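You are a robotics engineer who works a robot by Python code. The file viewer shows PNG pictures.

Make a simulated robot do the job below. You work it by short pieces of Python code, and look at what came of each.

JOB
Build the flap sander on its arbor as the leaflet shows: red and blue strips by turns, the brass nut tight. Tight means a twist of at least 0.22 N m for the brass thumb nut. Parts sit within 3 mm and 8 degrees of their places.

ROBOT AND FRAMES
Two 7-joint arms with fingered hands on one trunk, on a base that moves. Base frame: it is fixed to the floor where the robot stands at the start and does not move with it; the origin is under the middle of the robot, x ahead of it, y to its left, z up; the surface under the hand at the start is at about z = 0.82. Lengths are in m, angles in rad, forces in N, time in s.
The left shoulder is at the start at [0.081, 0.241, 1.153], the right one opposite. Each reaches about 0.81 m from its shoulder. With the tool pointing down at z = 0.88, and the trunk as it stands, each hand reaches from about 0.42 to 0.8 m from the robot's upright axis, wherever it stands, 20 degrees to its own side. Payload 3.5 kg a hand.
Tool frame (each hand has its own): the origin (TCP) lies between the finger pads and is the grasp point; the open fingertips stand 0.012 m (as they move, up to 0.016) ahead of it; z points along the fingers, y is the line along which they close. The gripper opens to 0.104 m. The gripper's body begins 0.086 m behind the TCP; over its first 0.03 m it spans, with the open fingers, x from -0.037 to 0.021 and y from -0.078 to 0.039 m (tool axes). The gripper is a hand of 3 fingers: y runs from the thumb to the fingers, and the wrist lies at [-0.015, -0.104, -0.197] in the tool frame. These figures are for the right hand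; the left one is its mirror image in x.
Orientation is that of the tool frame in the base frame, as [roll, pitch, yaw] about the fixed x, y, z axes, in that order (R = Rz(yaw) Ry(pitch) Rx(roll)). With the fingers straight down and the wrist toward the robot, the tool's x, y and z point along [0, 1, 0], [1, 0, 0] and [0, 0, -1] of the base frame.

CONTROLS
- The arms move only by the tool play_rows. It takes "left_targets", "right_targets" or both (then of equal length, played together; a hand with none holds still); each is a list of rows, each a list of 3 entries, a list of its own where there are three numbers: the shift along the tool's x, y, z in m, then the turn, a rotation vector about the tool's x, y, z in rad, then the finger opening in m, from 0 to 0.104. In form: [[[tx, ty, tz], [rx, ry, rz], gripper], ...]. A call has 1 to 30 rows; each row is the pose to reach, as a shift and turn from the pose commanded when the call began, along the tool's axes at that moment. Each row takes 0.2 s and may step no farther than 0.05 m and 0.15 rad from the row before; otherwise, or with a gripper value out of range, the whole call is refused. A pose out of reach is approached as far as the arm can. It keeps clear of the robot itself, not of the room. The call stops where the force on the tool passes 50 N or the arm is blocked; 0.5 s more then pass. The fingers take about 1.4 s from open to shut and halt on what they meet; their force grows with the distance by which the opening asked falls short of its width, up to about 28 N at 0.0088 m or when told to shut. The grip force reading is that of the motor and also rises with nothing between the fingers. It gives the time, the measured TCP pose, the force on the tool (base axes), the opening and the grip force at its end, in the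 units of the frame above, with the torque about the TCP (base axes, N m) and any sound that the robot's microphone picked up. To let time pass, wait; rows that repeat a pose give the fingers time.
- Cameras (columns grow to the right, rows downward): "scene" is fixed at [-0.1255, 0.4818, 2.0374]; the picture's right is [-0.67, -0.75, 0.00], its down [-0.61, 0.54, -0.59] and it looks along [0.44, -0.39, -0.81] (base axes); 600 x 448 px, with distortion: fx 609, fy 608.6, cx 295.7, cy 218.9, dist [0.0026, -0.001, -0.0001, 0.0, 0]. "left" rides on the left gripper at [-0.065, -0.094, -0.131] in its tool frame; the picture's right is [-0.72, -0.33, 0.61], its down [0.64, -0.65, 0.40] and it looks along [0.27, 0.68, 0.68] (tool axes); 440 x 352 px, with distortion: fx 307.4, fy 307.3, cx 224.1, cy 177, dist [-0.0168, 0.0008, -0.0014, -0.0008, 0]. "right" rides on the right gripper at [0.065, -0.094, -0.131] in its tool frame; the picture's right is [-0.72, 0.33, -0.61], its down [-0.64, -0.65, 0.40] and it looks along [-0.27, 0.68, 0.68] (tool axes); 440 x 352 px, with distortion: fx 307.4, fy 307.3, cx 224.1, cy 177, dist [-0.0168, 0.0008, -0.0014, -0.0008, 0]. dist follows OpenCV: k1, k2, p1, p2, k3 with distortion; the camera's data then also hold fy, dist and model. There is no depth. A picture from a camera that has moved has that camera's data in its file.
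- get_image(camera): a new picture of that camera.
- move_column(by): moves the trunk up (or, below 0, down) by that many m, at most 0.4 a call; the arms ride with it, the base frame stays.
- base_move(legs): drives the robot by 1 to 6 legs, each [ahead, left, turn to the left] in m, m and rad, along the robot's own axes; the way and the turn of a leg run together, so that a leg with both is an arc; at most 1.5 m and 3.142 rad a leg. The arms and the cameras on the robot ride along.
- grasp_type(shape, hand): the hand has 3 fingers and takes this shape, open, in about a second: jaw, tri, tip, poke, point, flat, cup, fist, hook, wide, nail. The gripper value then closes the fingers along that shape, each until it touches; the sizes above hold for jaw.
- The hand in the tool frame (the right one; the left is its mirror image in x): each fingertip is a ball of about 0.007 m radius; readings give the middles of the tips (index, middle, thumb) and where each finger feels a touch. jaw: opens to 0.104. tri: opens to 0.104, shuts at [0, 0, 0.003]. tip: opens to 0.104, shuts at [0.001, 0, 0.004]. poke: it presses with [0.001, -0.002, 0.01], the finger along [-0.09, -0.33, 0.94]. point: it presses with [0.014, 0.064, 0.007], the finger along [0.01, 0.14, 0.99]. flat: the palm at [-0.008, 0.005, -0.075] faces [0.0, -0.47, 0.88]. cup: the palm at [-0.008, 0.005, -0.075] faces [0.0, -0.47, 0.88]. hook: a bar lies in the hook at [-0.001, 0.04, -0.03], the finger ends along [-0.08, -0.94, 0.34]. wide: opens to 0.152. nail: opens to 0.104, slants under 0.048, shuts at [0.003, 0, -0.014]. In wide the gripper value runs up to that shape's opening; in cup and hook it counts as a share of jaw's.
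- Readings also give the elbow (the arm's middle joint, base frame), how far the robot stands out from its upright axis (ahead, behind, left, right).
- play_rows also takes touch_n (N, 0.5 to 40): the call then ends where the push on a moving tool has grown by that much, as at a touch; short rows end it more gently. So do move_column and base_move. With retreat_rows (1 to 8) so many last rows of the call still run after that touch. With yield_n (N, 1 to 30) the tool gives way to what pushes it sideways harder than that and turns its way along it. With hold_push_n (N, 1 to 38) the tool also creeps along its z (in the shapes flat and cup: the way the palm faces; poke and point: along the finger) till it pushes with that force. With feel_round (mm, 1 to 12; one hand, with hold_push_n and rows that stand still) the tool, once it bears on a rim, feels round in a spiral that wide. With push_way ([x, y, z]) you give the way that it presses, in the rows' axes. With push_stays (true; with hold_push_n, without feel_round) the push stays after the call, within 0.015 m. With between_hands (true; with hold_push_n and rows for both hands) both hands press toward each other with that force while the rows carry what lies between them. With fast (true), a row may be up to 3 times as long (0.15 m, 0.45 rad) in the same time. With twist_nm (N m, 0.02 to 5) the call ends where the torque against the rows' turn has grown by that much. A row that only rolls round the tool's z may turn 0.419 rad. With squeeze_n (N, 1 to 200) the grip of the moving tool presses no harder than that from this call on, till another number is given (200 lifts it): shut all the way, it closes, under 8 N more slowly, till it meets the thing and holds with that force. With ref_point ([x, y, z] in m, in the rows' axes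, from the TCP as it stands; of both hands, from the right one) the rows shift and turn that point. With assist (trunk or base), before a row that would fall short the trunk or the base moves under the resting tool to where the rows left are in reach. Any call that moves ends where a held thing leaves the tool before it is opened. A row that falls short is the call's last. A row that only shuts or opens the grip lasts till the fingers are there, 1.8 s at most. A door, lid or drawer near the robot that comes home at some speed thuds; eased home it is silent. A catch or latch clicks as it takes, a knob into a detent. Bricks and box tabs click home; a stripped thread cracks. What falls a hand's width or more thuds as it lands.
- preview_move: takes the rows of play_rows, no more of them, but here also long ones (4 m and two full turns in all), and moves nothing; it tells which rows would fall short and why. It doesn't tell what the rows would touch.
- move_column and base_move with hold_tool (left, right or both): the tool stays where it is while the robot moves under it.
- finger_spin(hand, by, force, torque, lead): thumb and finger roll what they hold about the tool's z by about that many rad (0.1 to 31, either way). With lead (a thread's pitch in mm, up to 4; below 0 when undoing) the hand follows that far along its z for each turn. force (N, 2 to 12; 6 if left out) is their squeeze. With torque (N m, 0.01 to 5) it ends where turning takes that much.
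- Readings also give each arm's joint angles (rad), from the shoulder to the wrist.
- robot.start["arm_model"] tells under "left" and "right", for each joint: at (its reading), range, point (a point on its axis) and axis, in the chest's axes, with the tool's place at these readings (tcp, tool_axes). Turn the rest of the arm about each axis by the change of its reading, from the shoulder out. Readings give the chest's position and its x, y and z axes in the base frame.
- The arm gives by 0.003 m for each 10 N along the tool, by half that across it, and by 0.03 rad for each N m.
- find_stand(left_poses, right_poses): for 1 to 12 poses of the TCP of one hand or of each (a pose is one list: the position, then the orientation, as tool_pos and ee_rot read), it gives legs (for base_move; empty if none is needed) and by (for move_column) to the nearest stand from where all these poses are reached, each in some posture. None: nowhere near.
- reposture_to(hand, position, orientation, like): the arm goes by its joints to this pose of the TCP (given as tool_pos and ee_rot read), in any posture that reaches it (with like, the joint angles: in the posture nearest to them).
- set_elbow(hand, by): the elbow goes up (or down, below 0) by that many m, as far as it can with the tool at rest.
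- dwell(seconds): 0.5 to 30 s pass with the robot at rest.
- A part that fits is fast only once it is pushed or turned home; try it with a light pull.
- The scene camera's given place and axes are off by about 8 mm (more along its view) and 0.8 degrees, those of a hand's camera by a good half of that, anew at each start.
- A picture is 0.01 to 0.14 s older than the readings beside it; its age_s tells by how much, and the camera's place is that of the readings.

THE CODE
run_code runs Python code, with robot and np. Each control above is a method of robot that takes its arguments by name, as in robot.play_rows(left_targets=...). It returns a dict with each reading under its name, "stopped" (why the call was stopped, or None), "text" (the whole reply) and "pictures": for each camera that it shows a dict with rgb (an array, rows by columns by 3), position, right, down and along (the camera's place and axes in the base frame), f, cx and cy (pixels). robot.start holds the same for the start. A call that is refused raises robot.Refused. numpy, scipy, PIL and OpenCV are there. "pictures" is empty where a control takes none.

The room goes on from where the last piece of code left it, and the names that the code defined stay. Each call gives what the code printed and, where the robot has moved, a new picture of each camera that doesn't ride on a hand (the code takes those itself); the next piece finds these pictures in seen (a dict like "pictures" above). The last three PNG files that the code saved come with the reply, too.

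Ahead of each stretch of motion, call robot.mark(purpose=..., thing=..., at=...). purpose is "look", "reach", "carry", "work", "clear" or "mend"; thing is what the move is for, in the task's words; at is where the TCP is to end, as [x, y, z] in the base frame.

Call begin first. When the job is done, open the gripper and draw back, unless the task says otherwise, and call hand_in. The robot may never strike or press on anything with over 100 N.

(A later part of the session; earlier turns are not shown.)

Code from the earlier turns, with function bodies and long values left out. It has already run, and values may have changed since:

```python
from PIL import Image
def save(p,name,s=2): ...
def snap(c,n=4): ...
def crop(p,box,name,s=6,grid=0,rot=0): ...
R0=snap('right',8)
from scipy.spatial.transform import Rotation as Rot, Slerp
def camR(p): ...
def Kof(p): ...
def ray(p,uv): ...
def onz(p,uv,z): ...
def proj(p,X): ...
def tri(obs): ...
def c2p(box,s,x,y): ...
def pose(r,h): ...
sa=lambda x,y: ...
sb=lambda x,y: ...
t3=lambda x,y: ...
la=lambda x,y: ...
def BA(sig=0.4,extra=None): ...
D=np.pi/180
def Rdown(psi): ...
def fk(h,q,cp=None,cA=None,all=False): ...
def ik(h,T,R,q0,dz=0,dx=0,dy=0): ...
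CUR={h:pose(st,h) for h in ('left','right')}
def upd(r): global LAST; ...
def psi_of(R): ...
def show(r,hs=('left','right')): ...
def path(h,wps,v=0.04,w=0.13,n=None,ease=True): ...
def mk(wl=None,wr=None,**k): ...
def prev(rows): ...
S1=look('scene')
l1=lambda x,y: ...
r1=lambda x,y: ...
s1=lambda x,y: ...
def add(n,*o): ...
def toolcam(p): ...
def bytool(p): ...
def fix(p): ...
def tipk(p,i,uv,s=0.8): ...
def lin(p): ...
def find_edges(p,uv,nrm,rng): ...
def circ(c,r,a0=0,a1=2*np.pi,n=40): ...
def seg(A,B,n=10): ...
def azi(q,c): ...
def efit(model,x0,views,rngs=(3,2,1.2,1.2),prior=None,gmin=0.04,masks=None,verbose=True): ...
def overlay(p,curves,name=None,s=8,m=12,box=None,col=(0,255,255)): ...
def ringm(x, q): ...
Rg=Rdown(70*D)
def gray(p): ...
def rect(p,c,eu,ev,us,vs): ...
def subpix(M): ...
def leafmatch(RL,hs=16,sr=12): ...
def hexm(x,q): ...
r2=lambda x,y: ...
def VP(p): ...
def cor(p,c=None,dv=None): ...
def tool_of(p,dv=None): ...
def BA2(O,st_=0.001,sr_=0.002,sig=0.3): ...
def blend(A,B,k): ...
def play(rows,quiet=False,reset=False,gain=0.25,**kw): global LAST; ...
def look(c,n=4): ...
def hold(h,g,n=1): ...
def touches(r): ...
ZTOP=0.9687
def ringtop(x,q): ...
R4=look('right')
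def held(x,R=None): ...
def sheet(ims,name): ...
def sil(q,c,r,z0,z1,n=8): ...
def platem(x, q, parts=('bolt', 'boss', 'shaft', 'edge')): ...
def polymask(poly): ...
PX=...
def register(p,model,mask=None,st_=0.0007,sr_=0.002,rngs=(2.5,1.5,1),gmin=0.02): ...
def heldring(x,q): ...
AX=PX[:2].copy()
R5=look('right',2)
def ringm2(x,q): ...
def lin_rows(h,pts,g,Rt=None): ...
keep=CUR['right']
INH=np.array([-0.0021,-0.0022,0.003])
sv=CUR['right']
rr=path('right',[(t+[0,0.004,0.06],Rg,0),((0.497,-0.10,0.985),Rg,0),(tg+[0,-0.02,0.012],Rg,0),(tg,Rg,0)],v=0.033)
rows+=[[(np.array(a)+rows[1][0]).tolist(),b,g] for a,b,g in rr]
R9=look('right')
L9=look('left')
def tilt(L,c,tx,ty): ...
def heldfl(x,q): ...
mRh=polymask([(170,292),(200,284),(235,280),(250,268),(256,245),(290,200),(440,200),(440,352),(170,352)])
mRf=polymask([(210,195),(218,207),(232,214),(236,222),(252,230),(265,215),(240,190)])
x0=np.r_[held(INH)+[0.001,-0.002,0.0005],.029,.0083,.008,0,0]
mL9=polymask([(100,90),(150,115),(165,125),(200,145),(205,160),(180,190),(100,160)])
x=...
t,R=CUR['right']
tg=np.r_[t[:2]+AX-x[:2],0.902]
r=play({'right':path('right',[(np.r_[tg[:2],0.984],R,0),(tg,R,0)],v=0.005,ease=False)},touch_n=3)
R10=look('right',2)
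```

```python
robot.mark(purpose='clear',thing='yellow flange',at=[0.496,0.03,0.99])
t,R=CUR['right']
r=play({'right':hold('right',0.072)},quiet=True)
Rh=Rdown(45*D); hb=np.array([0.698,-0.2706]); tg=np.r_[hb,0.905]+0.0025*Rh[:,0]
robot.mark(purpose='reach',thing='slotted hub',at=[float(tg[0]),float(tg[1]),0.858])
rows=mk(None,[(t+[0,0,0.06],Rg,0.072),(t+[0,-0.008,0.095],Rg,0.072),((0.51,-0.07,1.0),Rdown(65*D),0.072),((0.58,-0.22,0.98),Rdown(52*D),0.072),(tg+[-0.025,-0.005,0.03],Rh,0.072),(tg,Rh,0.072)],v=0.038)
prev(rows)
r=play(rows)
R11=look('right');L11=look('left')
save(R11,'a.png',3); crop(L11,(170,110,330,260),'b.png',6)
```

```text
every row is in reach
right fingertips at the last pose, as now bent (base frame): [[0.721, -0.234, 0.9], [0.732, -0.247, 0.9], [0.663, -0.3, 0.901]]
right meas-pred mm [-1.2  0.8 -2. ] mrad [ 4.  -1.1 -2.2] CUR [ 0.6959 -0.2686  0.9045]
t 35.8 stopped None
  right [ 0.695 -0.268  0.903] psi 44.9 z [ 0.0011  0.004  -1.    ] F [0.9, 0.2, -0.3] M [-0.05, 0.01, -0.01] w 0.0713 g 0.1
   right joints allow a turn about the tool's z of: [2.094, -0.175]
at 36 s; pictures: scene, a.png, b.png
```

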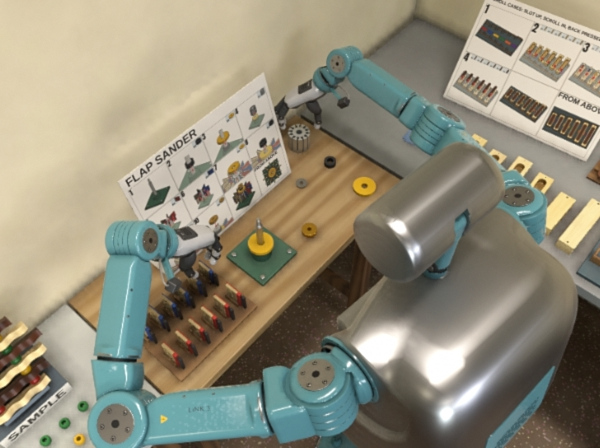

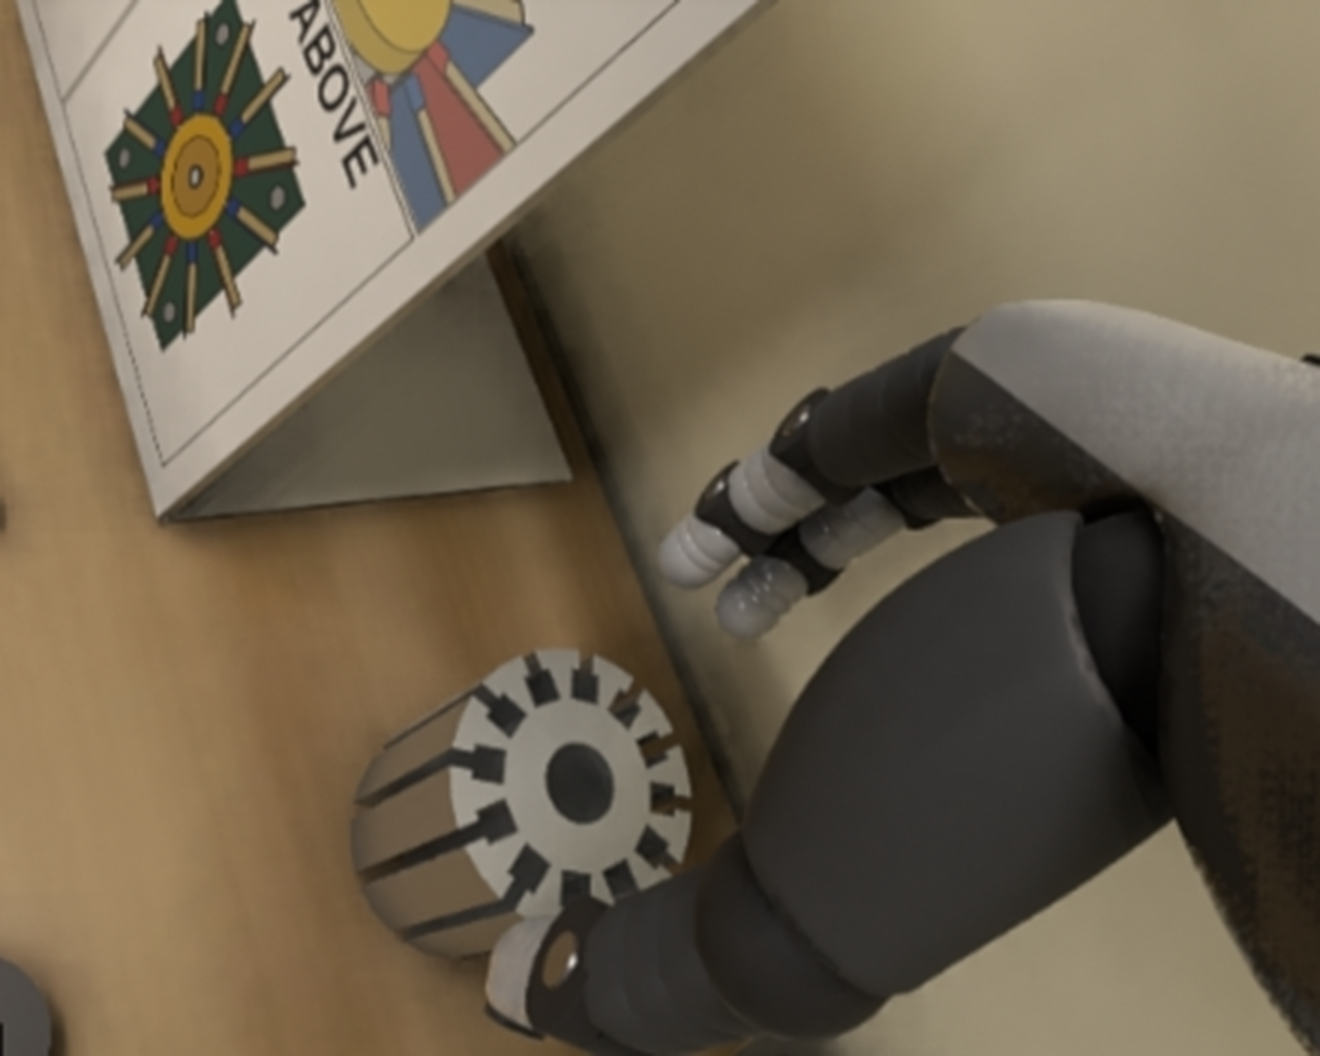

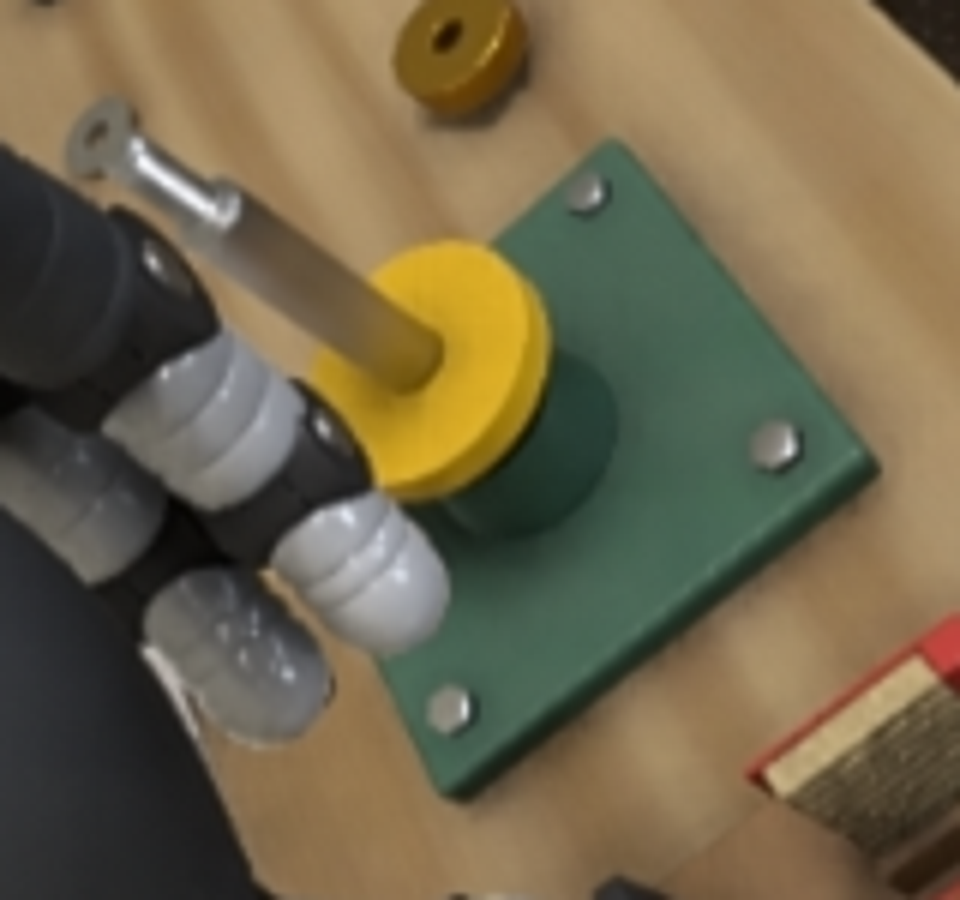

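```python
def hubm(x,q,side=True,slots=range(12),rim=True):
    # cx,cy,z,yaw,R,bore,r1,r2,wh,wn,H
    c=np.array(x[:3]);L=[];R_,rb,r1_,r2_,wh,wn,H=x[4:11]
    if rim: L.append(circ(c,rb,n=24))
    for k in slots:
        a=x[3]+k*np.pi/6;e=np.array([np.cos(a),np.sin(a),0]);n=np.array([-e[1],e[0],0])
        L.append(seg(c+r1_*e-.35*wh*n,c+r1_*e+.35*wh*n,3))
        for s in(1,-1):
            L.append(seg(c+(r1_+.001)*e+s*wh/2*n,c+(r2_-.001)*e+s*wh/2*n,3))
            L.append(seg(c+(r2_+.0008)*e+s*wn/2*n,c+(R_-.0008)*e+s*wn/2*n,2))
            L.append(seg(c+r2_*e+s*(wn/2+.0004)*n,c+r2_*e+s*(wh/2-.0004)*n,1))
        if rim: L.append(circ(c,R_,a+.12,a+np.pi/6-.12,3))
    if side: a=azi(q,c); L.append(circ(c-[0,0,H],R_,a-1.2,a+1.2,16))
    return L
g=np.arange(-.036,.036,.0001)
Image.fromarray(rect(R11,np.array([*hb,0.8725]),np.array([1.,0,0]),np.array([0,1.,0]),g,-g)).save('a.png')
crop(R11,(105,205,245,335),'b.png',8,10)
```

```text
at 36 s; pictures: a.png, b.png
```

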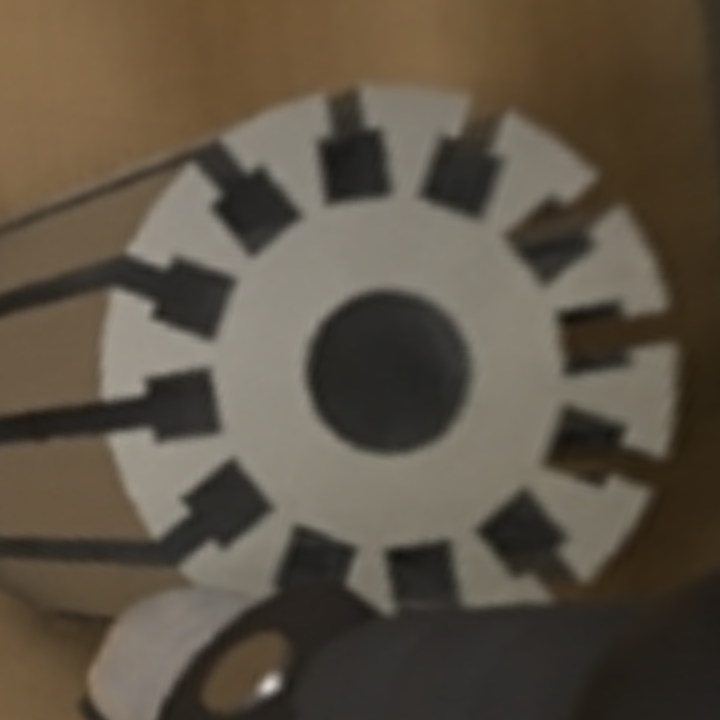

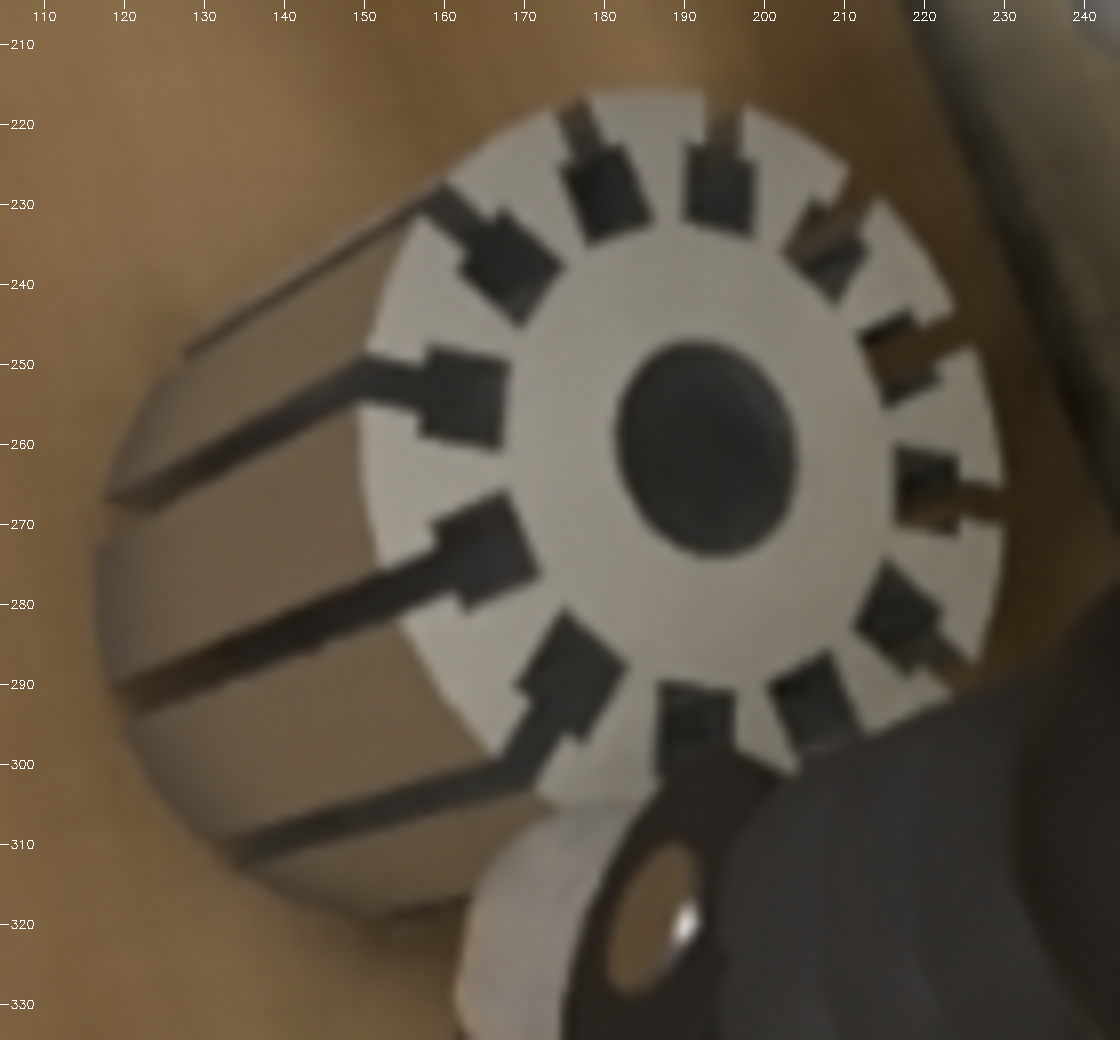

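```python
x0=np.array([0.701,-0.2717,0.8725,8.5*D,.029,.0082,.0175,.024,.0068,.0035,.052])
m11=polymask([(160,306),(184,304),(190,297),(204,300),(250,280),(440,200),(440,352),(160,352)])
HX=efit(hubm,x0,[R11,R0,S1],prior=lambda x:np.r_[(x-x0)/np.array([.005,.005,.005,.1]+[.001]*6+[.005]),(x[2]-x[10]-0.82)/0.0003],masks=[m11,None,None],rngs=(2,1.5,1,1))
sheet([overlay(R11,hubm(HX,cor(R11))),overlay(R0,hubm(HX,cor(R0)),s=12)],'a.png')
```

```text
fit [ 0.7023 -0.2716  0.8704  0.1624  0.0291  0.0083  0.0177  0.0245  0.0067  0.0034  0.0504] n 505 mad 0.19
at 36 s; pictures: a.png
```

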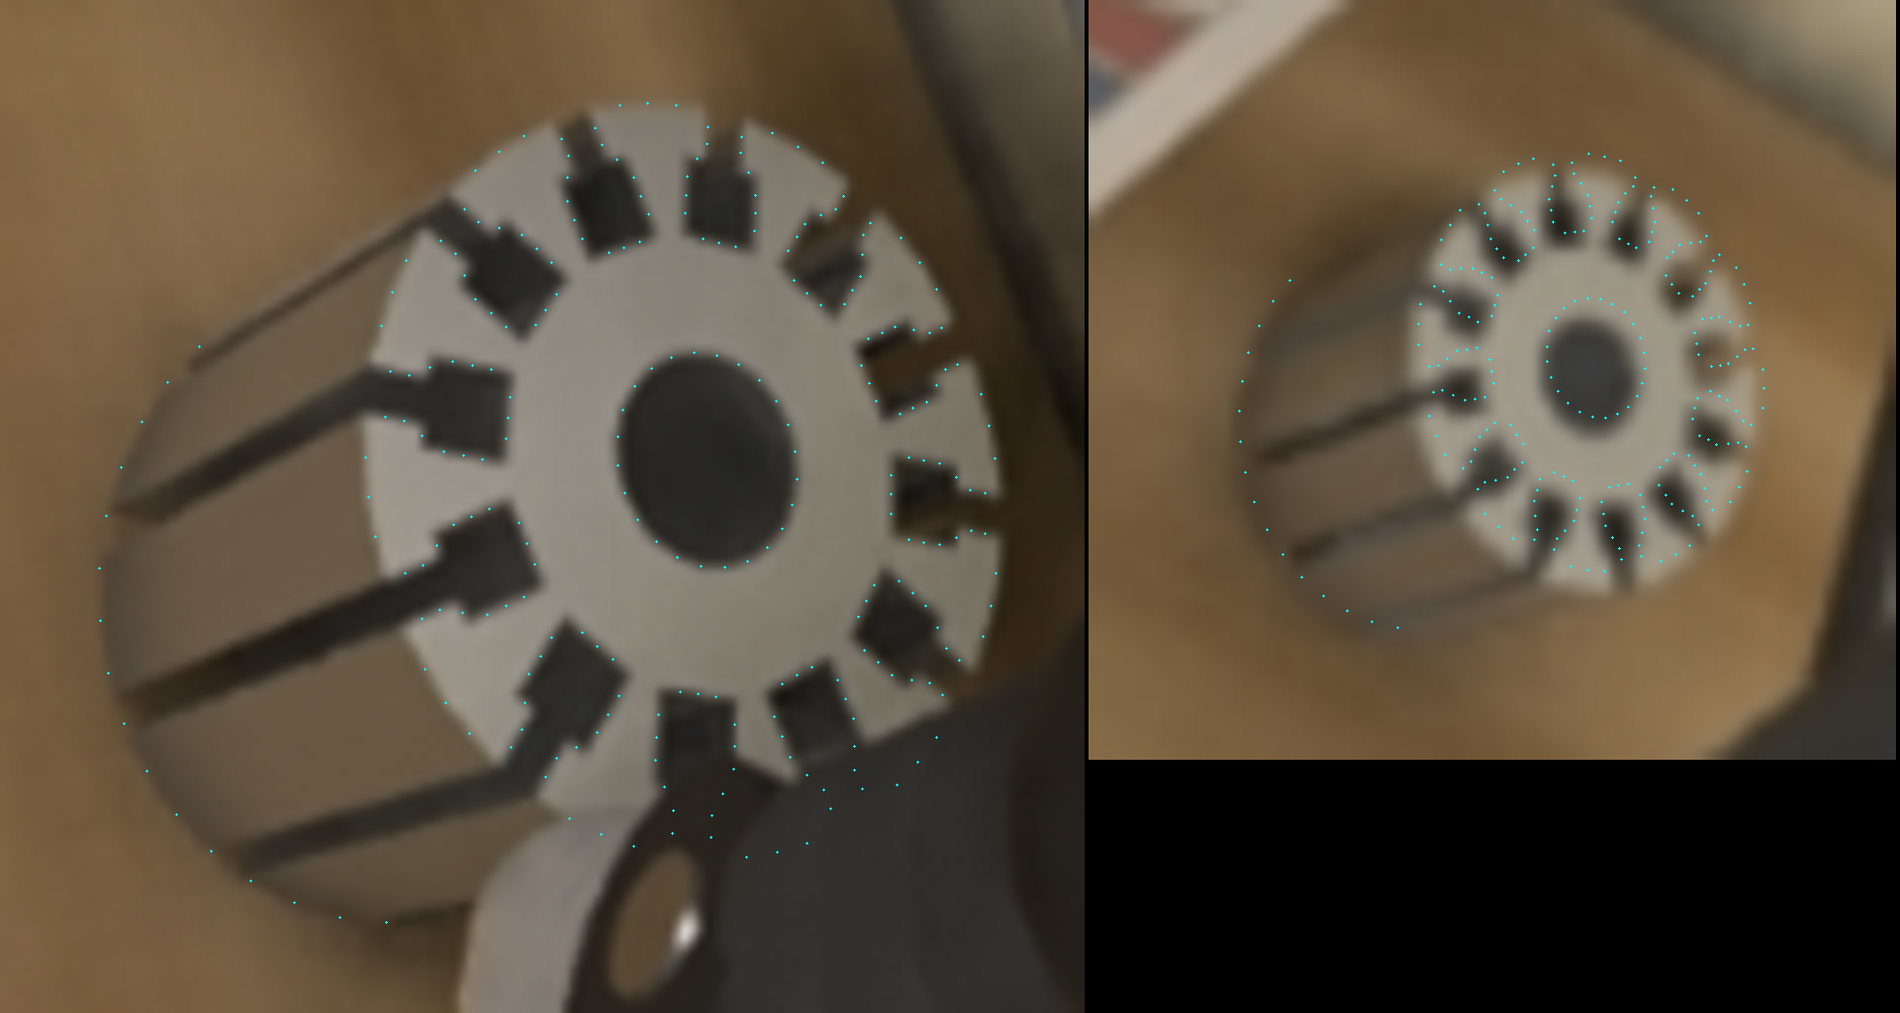

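```python
tg=np.r_[HX[:2],HX[2]-0.011]+0.0027*Rh[:,0]+0.001*Rh[:,1]
t,R=CUR['right']
rows=path('right',[(np.r_[tg[:2],0.888],Rh,0.074),(tg,Rh,0.074)],v=0.012); rows.append([rows[-1][0],rows[-1][1],0.0]); rows.append(rows[-1])
r=play({'right':rows},squeeze_n=16); print(r['right_fingertips'])
R12=look('right'); 
x0=HX[:4].copy()
m12=polymask([(160,300),(184,290),(200,282),(235,280),(250,268),(256,245),(290,200),(440,200),(440,352),(160,352)])
xh=efit(lambda x,q:hubm(np.r_[x,HX[4:]],q),x0,[R12],prior=lambda x:(x-x0)/np.array([.005,.005,.001,.1]),masks=[m12],rngs=(4,2,1.5,1))
t,R=CUR['right']; INH=R.T@(xh[:3]-t); print(INH)
overlay(R12,hubm(np.r_[xh,HX[4:]],cor(R12)),'a.png',m=30,s=6);
```

```text
right meas-pred mm [-0.8 -0.1 -0.9] mrad [ 2.5 -2.5 -2.2] CUR [ 0.7009 -0.269   0.8592]
t 38.8 stopped None
  right [ 0.7003 -0.2691  0.8585] psi 44.9 z [ 0.0025  0.0025 -1.    ] F [-0.9, -0.4, -0.2] M [0.0, -0.02, 0.01] w 0.0493 g 16.1
   left_mean force: [0.02, -0.07, 0.05] | right_mean force: [-0.31, -0.12, 0.32] | right_touch: [[0.0063, 0.0253, 0.0036], [-0.0095, 0.0246, 0.0042], [-0.0006, -0.0308, 0.0023]] | right joints allow a turn about the tool's z of: [1.92, 0.0]
[[0.0073, 0.0297, 0.0044], [-0.0105, 0.0299, 0.0045], [-0.0005, -0.0357, 0.0029]]
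fit [ 0.7016 -0.2718  0.8702  0.1771] n 165 mad 0.10
[-0.0025 -0.0015 -0.0111]
at 39 s; pictures: scene, a.png
```

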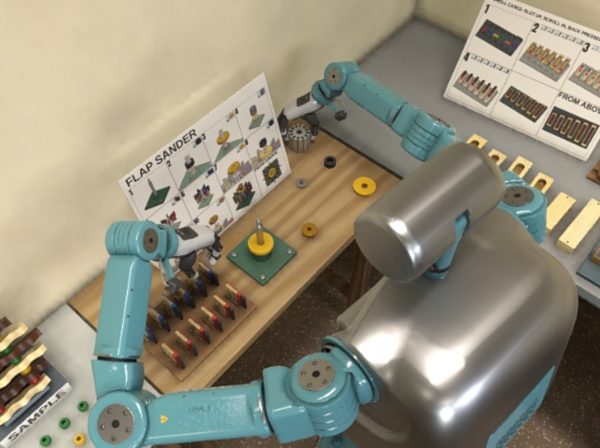

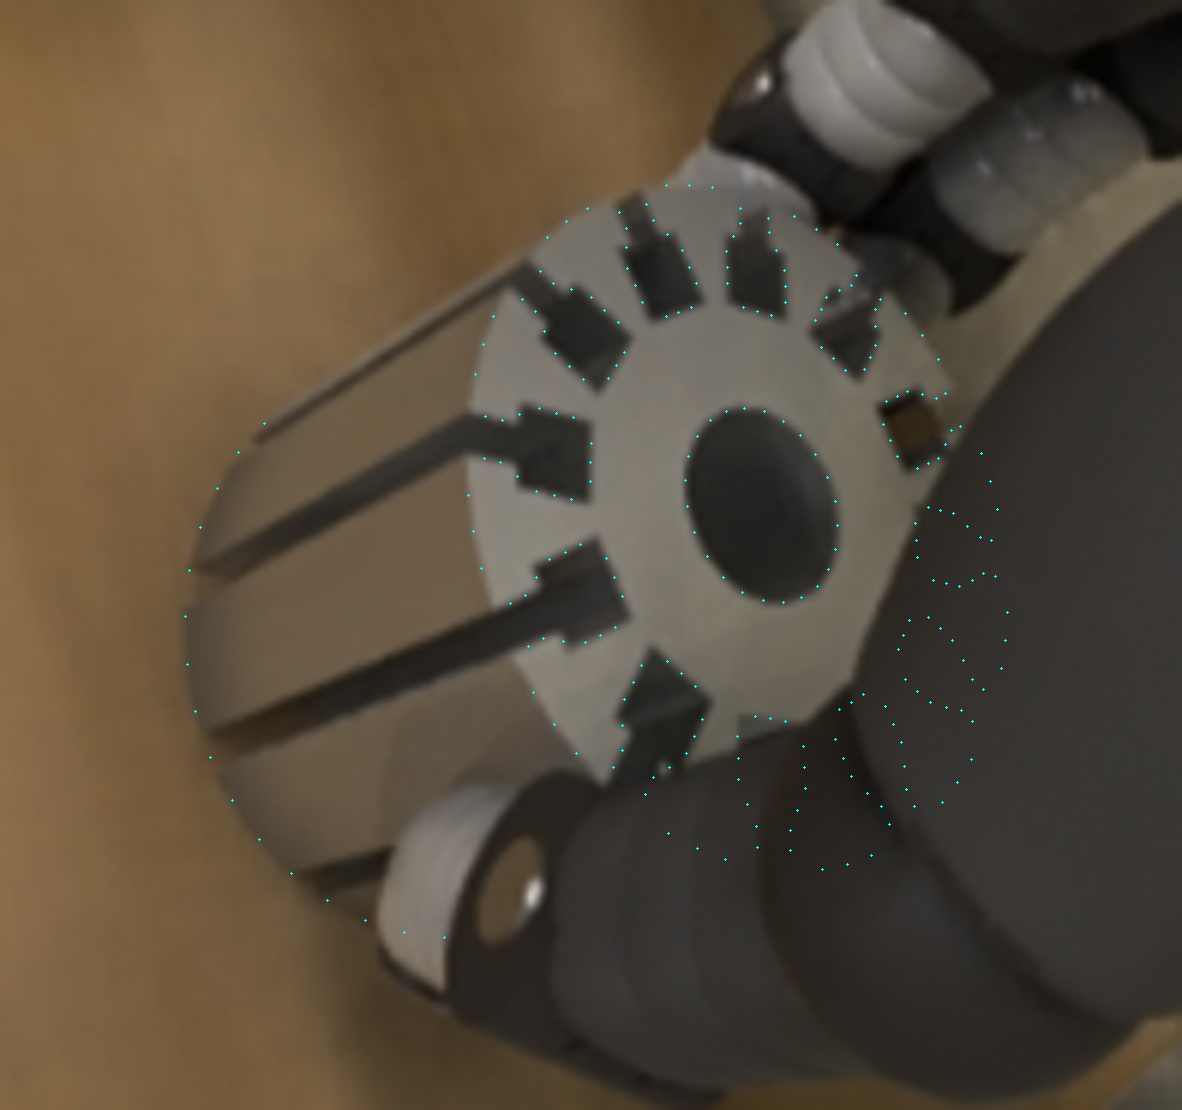

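```python
Rp=Rdown(71.8*D); t,R=CUR['right']
tg=np.r_[AX,ZTOP+0.050+0.010]-Rp@INH
robot.mark(purpose='carry',thing='slotted hub',at=[*map(float,tg[:2]),0.914])
rows=mk(None,[(t+[-0.004,0,0.035],Rh,0),((0.62,-0.25,0.96),Rdown(50*D),0),((0.53,-0.11,1.025),Rdown(66*D),0),(tg+[0.002,-0.02,0.008],Rp,0),(tg,Rp,0)],v=0.033)
r=play(rows); print(r['right_fingertips'])
R13=look('right');L13=look('left')
register(R13,lambda q:platem(PX,q,('bolt','edge')))
t,R=tool_of(R13); x0=np.r_[t+R@INH,37*D,0,0]
def heldhub(x,q): return tilt(hubm(np.r_[x[:4],HX[4:]],q),x[:3],x[4],x[5])
sheet([overlay(p,heldhub(x0,cor(p)),m=20,s=6) for p in(R13,L13)],'a.png')
```

```text
right meas-pred mm [-1.7  0.2  0.5] mrad [1.8 0.5 1.1] CUR [0.4959 0.0325 1.0178]
t 42.9 stopped None
  right [0.4946 0.0327 1.0181] psi 71.9 z [-0.0005  0.0018 -1.    ] F [0.1, -0.2, -1.6] M [0.02, -0.02, 0.01] w 0.0485 g 16.1
   right_touch: [[0.0048, 0.0251, 0.0036], [-0.0098, 0.025, 0.004], [-0.0004, -0.0314, 0.0035]] | right joints allow a turn about the tool's z of: [2.793, -1.396]
[[0.0064, 0.0293, 0.0048], [-0.0125, 0.0286, 0.0032], [-0.0005, -0.0357, 0.0029]]
register right [-0.58  0.6  -0.02  0.89  0.98 -0.79] sd [0.35 0.36 0.52 1.75 1.76 1.64] n 45
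at 43 s; pictures: scene, a.png
```

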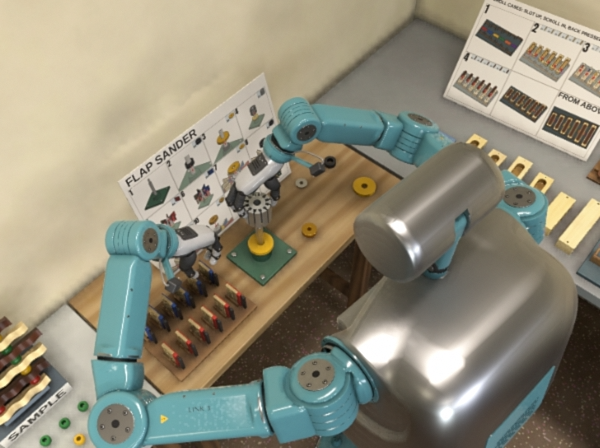

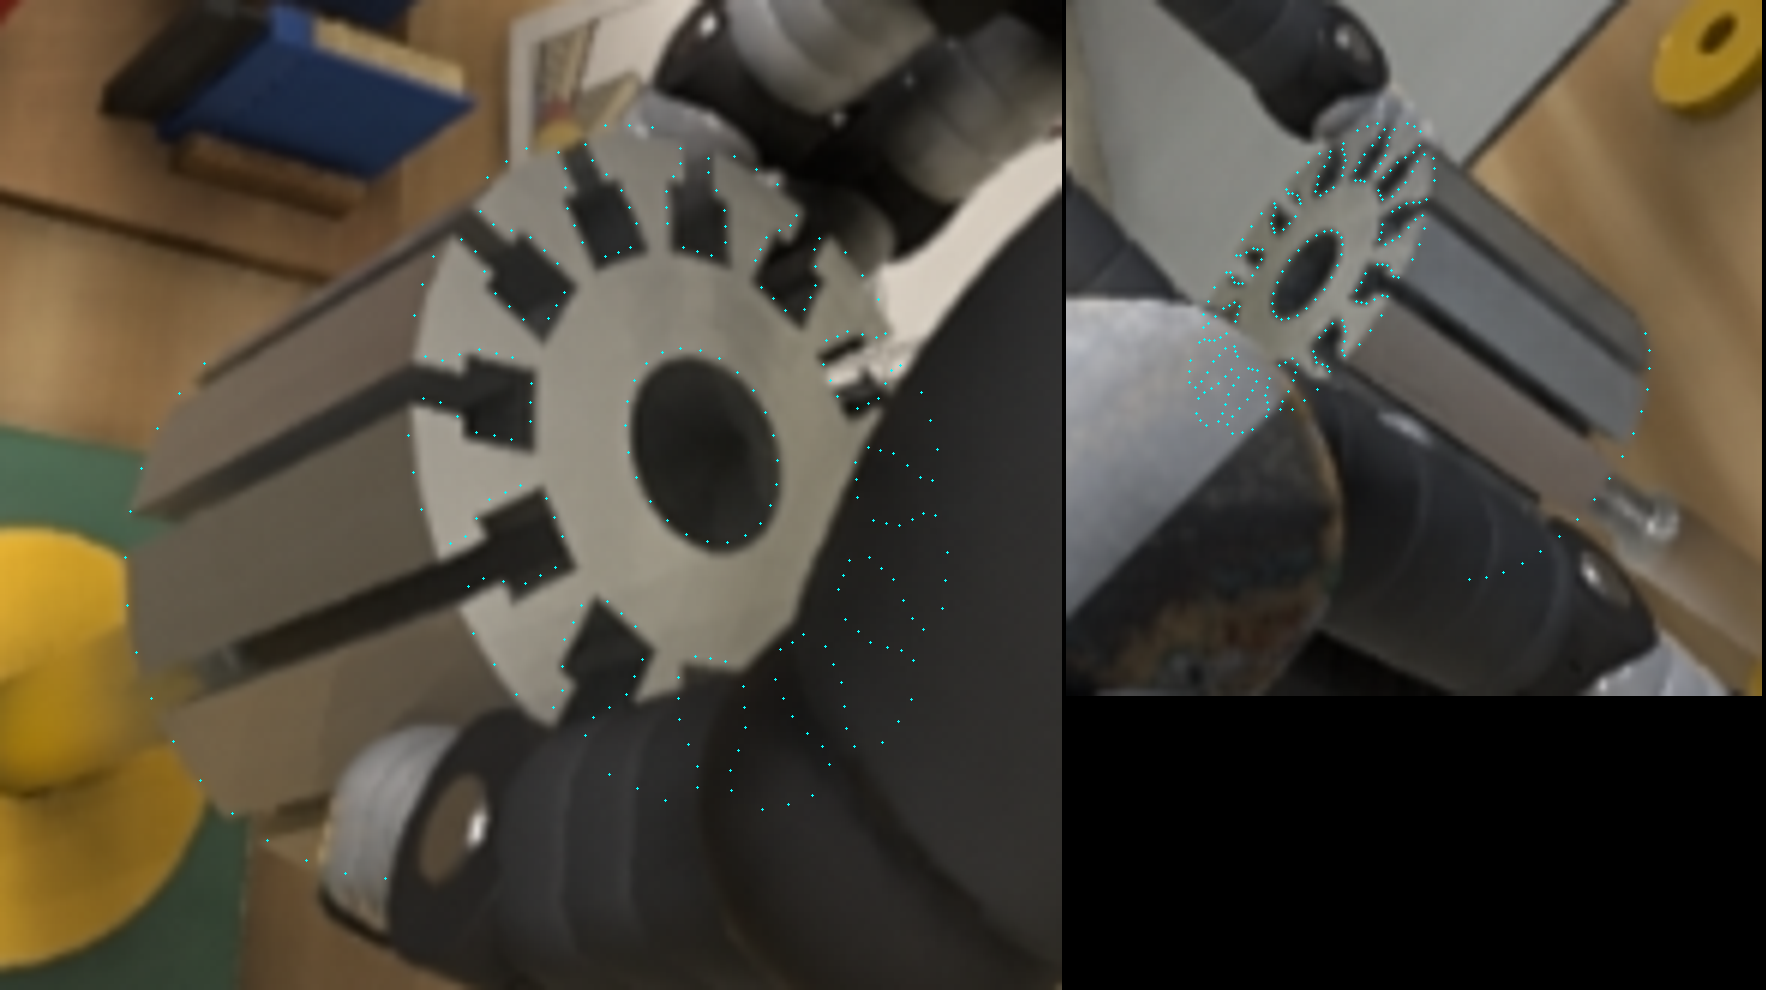

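```python
mL13=polymask([(0,100),(135,108),(152,118),(195,146),(205,160),(180,190),(0,200)])
x=efit(heldhub,x0,[R13,L13],prior=lambda x:(x-x0)/np.array([.005]*3+[.1,.05,.05]),masks=[m12,mL13],rngs=(2.5,2,1.2,1))
sheet([overlay(p,heldhub(x,cor(p)),m=20,s=6) for p in(R13,L13)],'a.png')
bot=x[:3]+Rot.from_rotvec([x[4],x[5],0]).apply([0,0,-HX[10]]); print('bottom',bot,'axis',AX,'yaw',x[3]/D)
```

```text
fit [0.4978 0.0303 1.0286 0.6484 0.006  0.0108] n 322 mad 0.10
bottom [0.4973 0.0306 0.9782] axis [0.4983 0.0303] yaw 37.14899739687756
at 43 s; pictures: a.png
```

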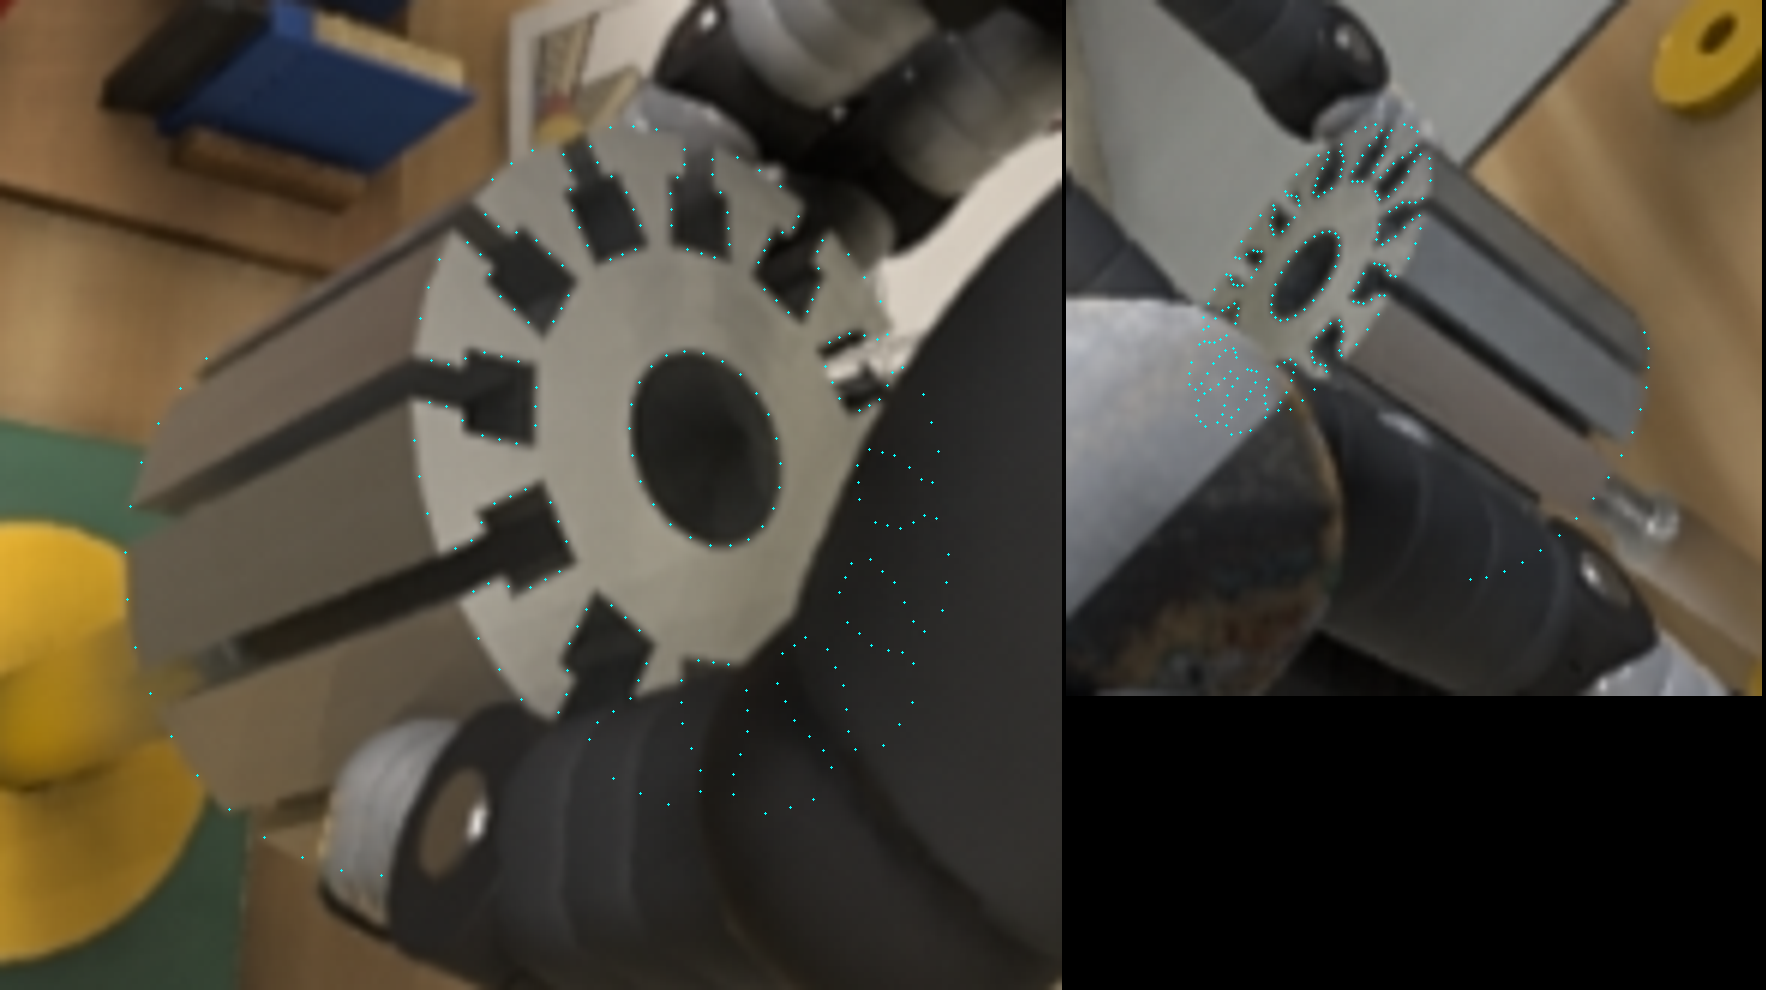

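```python
CUR['right']=tool_of(R13); t,R=CUR['right']; xy=t[:2]+AX-(0.7*bot[:2]+0.3*x[:2])
zs=list(np.arange(1.012,0.9195,-0.0046))+[0.9175,0.9158,0.9145,0.9133,0.912]
r=play({'right':lin_rows('right',[[*xy,z] for z in zs],0)},touch_n=4)
R14=look('right');L14=look('left'); sheet([np.array(Image.fromarray(p['rgb']).resize((880,704),Image.LANCZOS)) for p in (R14,L14)],'a.png')
```

```text
right meas-pred mm [1.6 1.  4.5] mrad [ 0.5 -0.6  1.6] CUR [0.4977 0.0338 0.9165]
t 48.6 stopped stopped in row 26 (right hand): the force on the tool changed by as much as was asked; the commanded pose now lies on the row's line, as far along as the tool got
  right [0.4977 0.0338 0.9165] psi 71.9 z [-0.0005  0.0018 -1.    ] F [-1.6, -0.5, -1.5] M [0.01, -0.02, 0.02] w 0.0481 g 16.0
   right_touch: [[0.0051, 0.0254, 0.004], [-0.0088, 0.0252, 0.003], [0.0002, -0.0318, 0.003]] | right joints allow a turn about the tool's z of: [2.443, -1.571] | stopped in row 26 (right hand): the force on the tool changed by as much as was asked; the commanded pose now lies on the row's line, as far along as the tool got
at 49 s; pictures: scene, a.png
```

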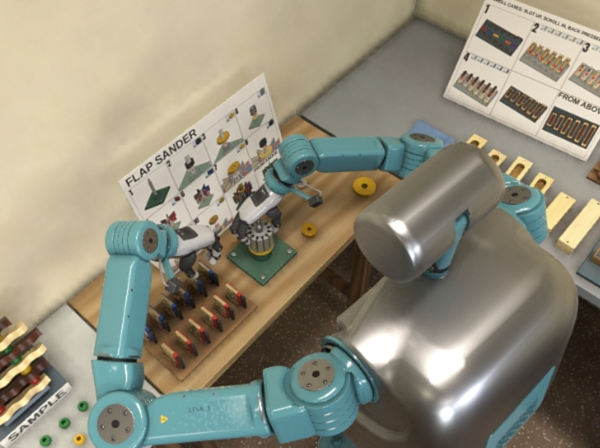

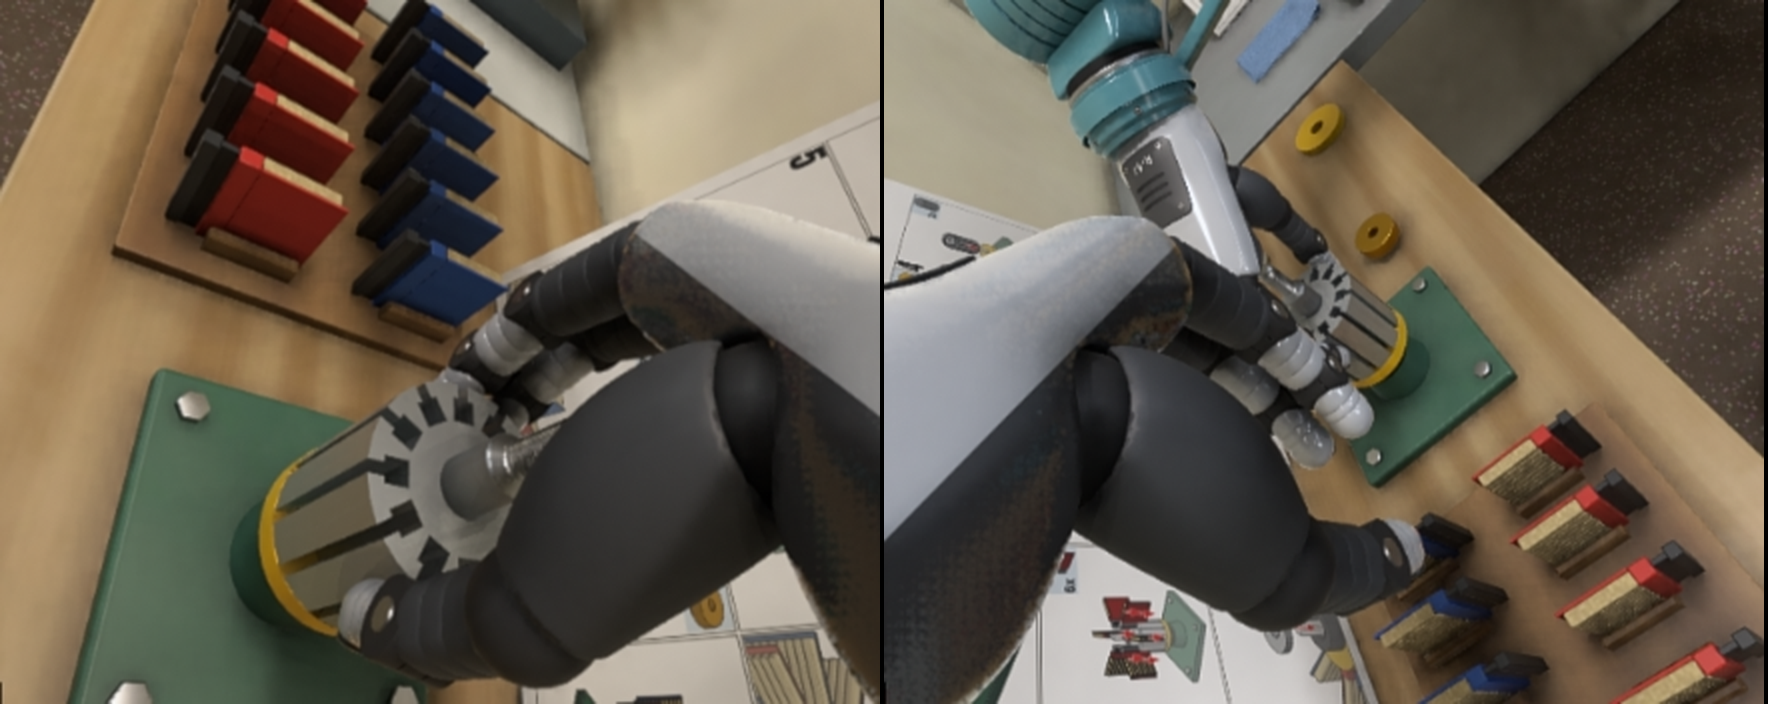

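```python
register(R14,lambda q:platem(PX,q,('bolt','edge')),st_=0.001); print(tool_of(R14)[0])
for p in (R5,R10): register(p,lambda q:platem(PX,q,('bolt','edge')))
crop(R10,(70,35,200,145),'a.png',10,10)
crop(L14,(285,195,440,352),'b.png',9,10)
crop(R4,(45,105,150,185),'c.png',12,10)
```

```text
register right [-1.22 -0.9  -0.86 -0.21  0.32  0.55] sd [0.2  0.22 0.31 1.87 1.86 1.31] n 51
[0.4965 0.0329 0.9156]
register right [-0.73 -0.21 -0.36  0.48  0.54  0.64] sd [0.19 0.18 0.27 1.8  1.8  1.43] n 59
register right [-0.7  -0.14 -0.65 -0.2   0.04  1.64] sd [0.21 0.27 0.35 1.88 1.9  1.65] n 41
at 49 s; pictures: a.png, b.png, c.png
```

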